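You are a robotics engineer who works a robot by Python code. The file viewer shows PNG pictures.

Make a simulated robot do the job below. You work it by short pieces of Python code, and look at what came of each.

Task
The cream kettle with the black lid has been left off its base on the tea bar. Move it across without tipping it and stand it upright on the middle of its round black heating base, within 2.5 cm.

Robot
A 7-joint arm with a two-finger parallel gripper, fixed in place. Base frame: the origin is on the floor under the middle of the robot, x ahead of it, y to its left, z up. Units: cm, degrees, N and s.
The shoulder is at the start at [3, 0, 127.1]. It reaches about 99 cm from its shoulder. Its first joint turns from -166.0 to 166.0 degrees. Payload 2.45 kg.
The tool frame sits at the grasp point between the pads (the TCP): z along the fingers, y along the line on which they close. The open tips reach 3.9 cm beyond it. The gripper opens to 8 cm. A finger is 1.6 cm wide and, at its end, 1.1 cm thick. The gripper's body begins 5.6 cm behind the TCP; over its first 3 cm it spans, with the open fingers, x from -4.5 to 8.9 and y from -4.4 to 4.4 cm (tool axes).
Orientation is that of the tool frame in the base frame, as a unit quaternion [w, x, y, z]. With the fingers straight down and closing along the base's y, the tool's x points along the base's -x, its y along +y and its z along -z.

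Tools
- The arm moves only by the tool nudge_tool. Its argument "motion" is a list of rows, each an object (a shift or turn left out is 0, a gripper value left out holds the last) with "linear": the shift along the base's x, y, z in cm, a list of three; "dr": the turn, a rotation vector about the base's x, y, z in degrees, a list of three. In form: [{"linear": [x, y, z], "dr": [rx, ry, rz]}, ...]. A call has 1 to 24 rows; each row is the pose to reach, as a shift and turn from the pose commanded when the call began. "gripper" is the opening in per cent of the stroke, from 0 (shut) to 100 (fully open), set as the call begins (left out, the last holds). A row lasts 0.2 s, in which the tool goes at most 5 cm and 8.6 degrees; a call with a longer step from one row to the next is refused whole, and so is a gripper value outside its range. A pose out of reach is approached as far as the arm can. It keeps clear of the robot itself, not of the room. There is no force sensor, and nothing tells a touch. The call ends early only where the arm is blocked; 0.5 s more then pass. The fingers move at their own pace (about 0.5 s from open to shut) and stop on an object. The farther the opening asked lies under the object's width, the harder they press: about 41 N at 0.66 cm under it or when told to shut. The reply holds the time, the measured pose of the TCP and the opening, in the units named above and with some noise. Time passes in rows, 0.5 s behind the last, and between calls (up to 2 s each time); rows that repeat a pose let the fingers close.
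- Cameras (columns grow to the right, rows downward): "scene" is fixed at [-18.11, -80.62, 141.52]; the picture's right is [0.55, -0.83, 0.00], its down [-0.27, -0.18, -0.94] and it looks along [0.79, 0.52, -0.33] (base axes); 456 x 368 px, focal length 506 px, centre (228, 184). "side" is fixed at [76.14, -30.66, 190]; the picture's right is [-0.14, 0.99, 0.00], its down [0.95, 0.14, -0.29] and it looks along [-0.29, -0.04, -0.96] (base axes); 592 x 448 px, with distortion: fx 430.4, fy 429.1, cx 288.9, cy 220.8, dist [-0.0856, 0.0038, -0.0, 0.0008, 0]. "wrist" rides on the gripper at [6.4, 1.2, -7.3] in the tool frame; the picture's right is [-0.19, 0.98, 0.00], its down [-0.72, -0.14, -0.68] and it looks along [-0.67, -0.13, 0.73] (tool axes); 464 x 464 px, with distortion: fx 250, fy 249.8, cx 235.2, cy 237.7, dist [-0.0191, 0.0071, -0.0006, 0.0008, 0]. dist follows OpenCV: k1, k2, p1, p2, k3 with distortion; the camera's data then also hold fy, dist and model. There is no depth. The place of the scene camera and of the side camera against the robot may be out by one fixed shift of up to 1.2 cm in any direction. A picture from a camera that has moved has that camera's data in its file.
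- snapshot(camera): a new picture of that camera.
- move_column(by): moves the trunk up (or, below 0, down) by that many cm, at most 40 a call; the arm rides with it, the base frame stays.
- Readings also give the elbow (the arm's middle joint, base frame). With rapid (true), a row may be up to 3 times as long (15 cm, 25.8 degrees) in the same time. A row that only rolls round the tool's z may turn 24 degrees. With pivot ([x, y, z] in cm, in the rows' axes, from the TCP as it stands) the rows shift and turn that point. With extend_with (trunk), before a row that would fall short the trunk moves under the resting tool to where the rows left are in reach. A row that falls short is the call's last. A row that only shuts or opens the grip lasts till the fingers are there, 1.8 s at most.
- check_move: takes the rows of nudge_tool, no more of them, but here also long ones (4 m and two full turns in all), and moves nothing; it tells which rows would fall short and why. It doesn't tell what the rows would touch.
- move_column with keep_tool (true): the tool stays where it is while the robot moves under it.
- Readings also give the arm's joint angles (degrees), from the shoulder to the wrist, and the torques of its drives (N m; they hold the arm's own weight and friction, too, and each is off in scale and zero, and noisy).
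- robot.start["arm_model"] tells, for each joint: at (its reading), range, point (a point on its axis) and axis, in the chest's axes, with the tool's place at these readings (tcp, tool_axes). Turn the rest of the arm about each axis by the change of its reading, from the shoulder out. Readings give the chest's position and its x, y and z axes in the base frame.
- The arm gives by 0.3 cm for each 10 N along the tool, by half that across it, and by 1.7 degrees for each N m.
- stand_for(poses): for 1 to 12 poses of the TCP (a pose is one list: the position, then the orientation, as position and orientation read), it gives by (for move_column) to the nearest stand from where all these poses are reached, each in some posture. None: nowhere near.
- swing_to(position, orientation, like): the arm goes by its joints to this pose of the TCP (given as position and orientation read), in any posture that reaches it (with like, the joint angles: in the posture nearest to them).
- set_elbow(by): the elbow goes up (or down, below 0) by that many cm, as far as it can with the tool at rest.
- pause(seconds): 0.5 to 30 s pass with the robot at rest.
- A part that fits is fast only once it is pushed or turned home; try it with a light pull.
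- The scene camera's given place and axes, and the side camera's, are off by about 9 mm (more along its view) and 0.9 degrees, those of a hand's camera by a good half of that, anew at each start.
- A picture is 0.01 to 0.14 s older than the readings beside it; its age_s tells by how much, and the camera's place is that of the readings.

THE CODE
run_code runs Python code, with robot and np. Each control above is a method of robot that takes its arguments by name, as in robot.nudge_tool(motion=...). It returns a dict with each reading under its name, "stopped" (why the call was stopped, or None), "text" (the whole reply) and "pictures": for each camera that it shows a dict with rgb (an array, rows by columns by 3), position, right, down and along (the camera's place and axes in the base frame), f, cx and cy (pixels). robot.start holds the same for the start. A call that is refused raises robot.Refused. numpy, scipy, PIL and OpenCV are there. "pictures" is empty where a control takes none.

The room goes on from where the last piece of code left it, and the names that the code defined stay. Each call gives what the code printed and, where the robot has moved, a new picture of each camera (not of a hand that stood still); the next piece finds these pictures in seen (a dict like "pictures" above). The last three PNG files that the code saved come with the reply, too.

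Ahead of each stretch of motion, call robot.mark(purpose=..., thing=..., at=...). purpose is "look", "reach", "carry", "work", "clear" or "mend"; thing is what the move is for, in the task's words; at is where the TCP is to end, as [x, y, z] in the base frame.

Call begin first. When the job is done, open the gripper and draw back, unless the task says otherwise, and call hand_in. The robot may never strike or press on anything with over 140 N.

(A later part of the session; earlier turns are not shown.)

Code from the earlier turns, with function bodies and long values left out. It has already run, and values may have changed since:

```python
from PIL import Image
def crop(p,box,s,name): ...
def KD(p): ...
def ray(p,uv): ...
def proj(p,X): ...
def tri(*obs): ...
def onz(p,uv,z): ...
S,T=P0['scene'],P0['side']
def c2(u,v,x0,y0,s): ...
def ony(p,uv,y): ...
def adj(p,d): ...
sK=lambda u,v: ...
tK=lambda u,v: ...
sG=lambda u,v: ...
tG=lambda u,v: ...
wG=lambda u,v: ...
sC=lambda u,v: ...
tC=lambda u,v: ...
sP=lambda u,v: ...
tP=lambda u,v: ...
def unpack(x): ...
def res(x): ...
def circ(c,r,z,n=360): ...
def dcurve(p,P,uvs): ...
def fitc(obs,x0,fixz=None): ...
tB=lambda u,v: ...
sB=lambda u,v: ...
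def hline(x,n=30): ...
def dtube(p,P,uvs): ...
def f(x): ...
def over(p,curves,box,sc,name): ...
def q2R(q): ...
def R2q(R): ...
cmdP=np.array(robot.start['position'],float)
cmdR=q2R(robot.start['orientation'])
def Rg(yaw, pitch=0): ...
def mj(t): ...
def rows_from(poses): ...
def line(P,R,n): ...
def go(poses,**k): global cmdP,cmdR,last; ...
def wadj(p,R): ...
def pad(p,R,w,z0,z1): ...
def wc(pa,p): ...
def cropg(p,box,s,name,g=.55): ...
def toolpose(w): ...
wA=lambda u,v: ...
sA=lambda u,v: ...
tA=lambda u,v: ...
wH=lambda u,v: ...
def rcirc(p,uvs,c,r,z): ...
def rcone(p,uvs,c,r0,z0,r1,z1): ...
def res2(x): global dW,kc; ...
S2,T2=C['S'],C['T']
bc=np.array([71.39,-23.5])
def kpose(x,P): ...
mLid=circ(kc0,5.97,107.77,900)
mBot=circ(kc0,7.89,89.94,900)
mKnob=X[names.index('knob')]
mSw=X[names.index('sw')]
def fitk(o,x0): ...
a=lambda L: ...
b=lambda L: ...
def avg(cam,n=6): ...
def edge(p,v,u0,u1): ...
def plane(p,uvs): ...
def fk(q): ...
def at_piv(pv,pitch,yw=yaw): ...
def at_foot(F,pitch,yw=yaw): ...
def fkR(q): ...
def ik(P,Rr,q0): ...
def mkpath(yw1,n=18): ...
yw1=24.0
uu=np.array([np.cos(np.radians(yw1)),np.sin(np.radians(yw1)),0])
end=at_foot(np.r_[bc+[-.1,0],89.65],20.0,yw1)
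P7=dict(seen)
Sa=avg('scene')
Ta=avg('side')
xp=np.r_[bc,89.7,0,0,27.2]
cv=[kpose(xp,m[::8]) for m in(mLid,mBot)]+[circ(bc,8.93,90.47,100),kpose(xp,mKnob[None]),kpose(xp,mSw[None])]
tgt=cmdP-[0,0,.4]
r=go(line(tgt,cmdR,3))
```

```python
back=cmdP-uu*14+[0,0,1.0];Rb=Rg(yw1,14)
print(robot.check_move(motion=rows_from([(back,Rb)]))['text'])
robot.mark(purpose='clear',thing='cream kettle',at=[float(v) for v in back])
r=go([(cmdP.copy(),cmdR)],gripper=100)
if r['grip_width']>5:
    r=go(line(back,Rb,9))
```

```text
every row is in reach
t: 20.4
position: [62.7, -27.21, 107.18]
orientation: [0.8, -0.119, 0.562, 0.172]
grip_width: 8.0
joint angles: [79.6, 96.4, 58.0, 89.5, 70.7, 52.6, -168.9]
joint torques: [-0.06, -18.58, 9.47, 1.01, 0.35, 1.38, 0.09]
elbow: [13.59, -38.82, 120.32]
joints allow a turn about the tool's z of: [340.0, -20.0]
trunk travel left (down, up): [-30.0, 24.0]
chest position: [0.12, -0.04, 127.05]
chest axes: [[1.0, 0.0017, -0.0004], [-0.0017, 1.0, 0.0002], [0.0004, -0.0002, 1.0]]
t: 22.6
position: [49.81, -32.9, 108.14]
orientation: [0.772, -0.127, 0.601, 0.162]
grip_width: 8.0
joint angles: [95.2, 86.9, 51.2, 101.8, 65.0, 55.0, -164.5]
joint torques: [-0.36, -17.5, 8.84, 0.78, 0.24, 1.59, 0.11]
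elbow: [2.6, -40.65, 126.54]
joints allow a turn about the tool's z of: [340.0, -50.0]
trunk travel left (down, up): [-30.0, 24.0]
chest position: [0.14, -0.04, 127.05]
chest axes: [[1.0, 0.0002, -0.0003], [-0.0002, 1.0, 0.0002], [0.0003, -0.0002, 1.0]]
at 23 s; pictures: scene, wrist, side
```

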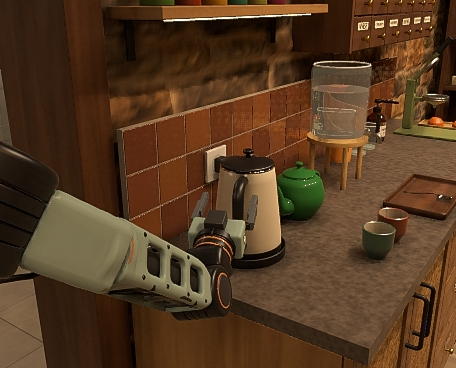

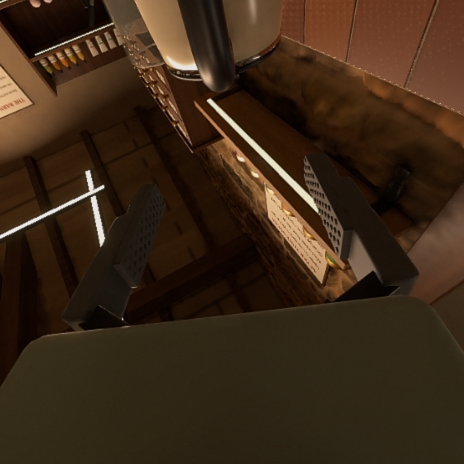

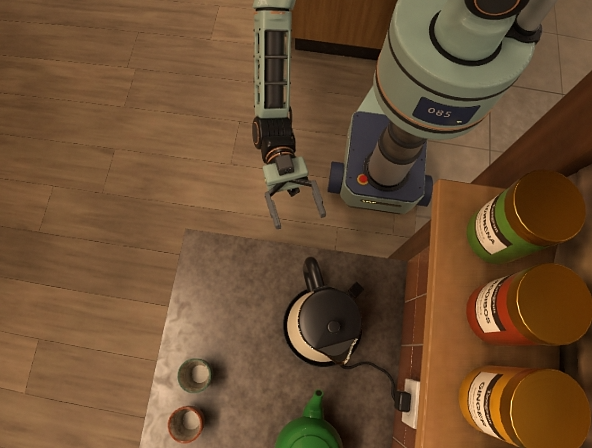

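```python
Sa=avg('scene');Ta=avg('side')
xp=np.r_[bc,89.7,0,0,27.2]
cv=[kpose(xp,m[::8]) for m in(mLid,mBot)]+[circ(bc,8.93,90.47,100),kpose(xp,mKnob[None]),kpose(xp,mSw[None])]
over(wc(S2,Sa),cv,(195,135,305,280),6,'a.png')
over(wc(T2,Ta),cv,(270,250,385,380),8,'b.png')
d=np.abs(Ta['rgb']-np.asarray(T['rgb'],float)).max(2)
Image.fromarray(np.clip(d*4,0,255).astype(np.uint8)).resize((1184,896)).save('c.png')
```

```text
at 23 s; pictures: a.png, b.png, c.png
```

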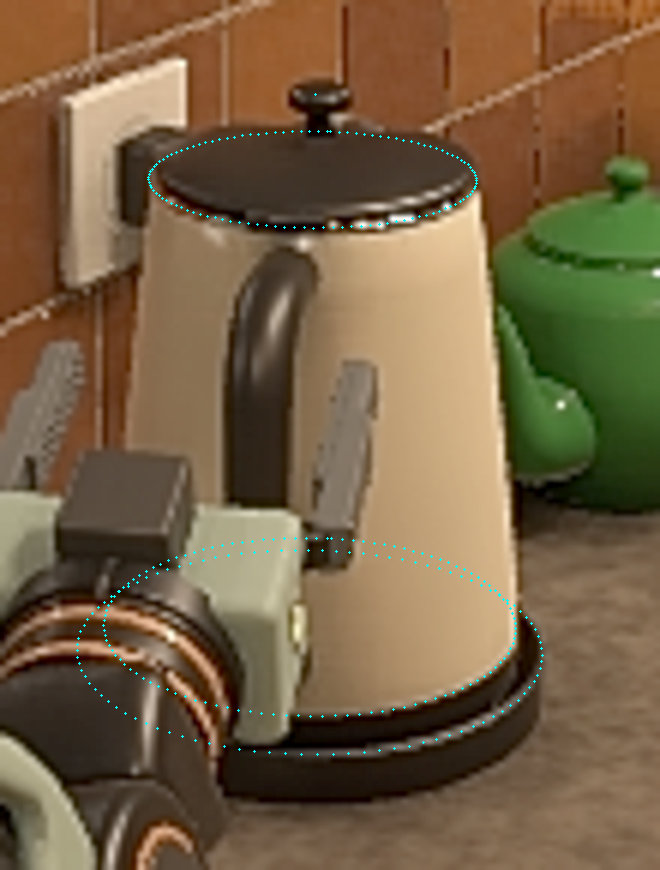

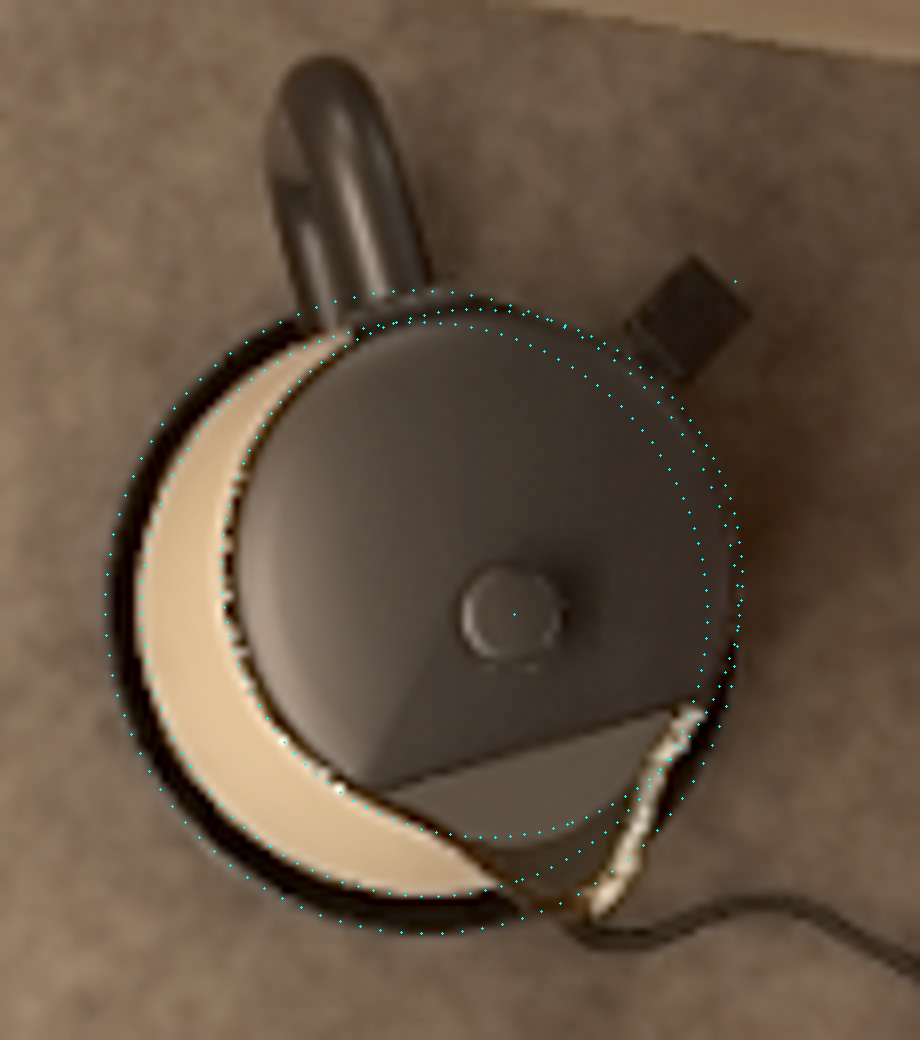

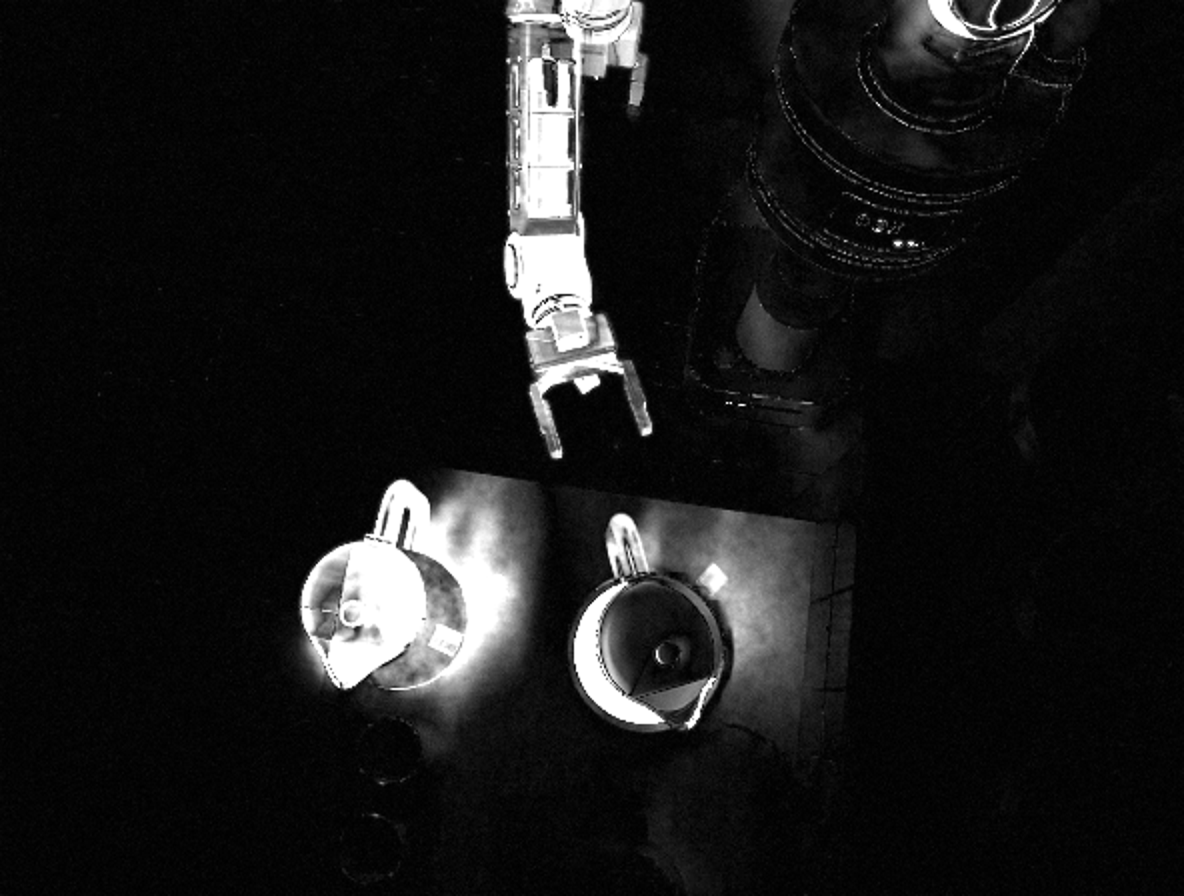

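Request:
hand_in()

```text
Handed in.
```

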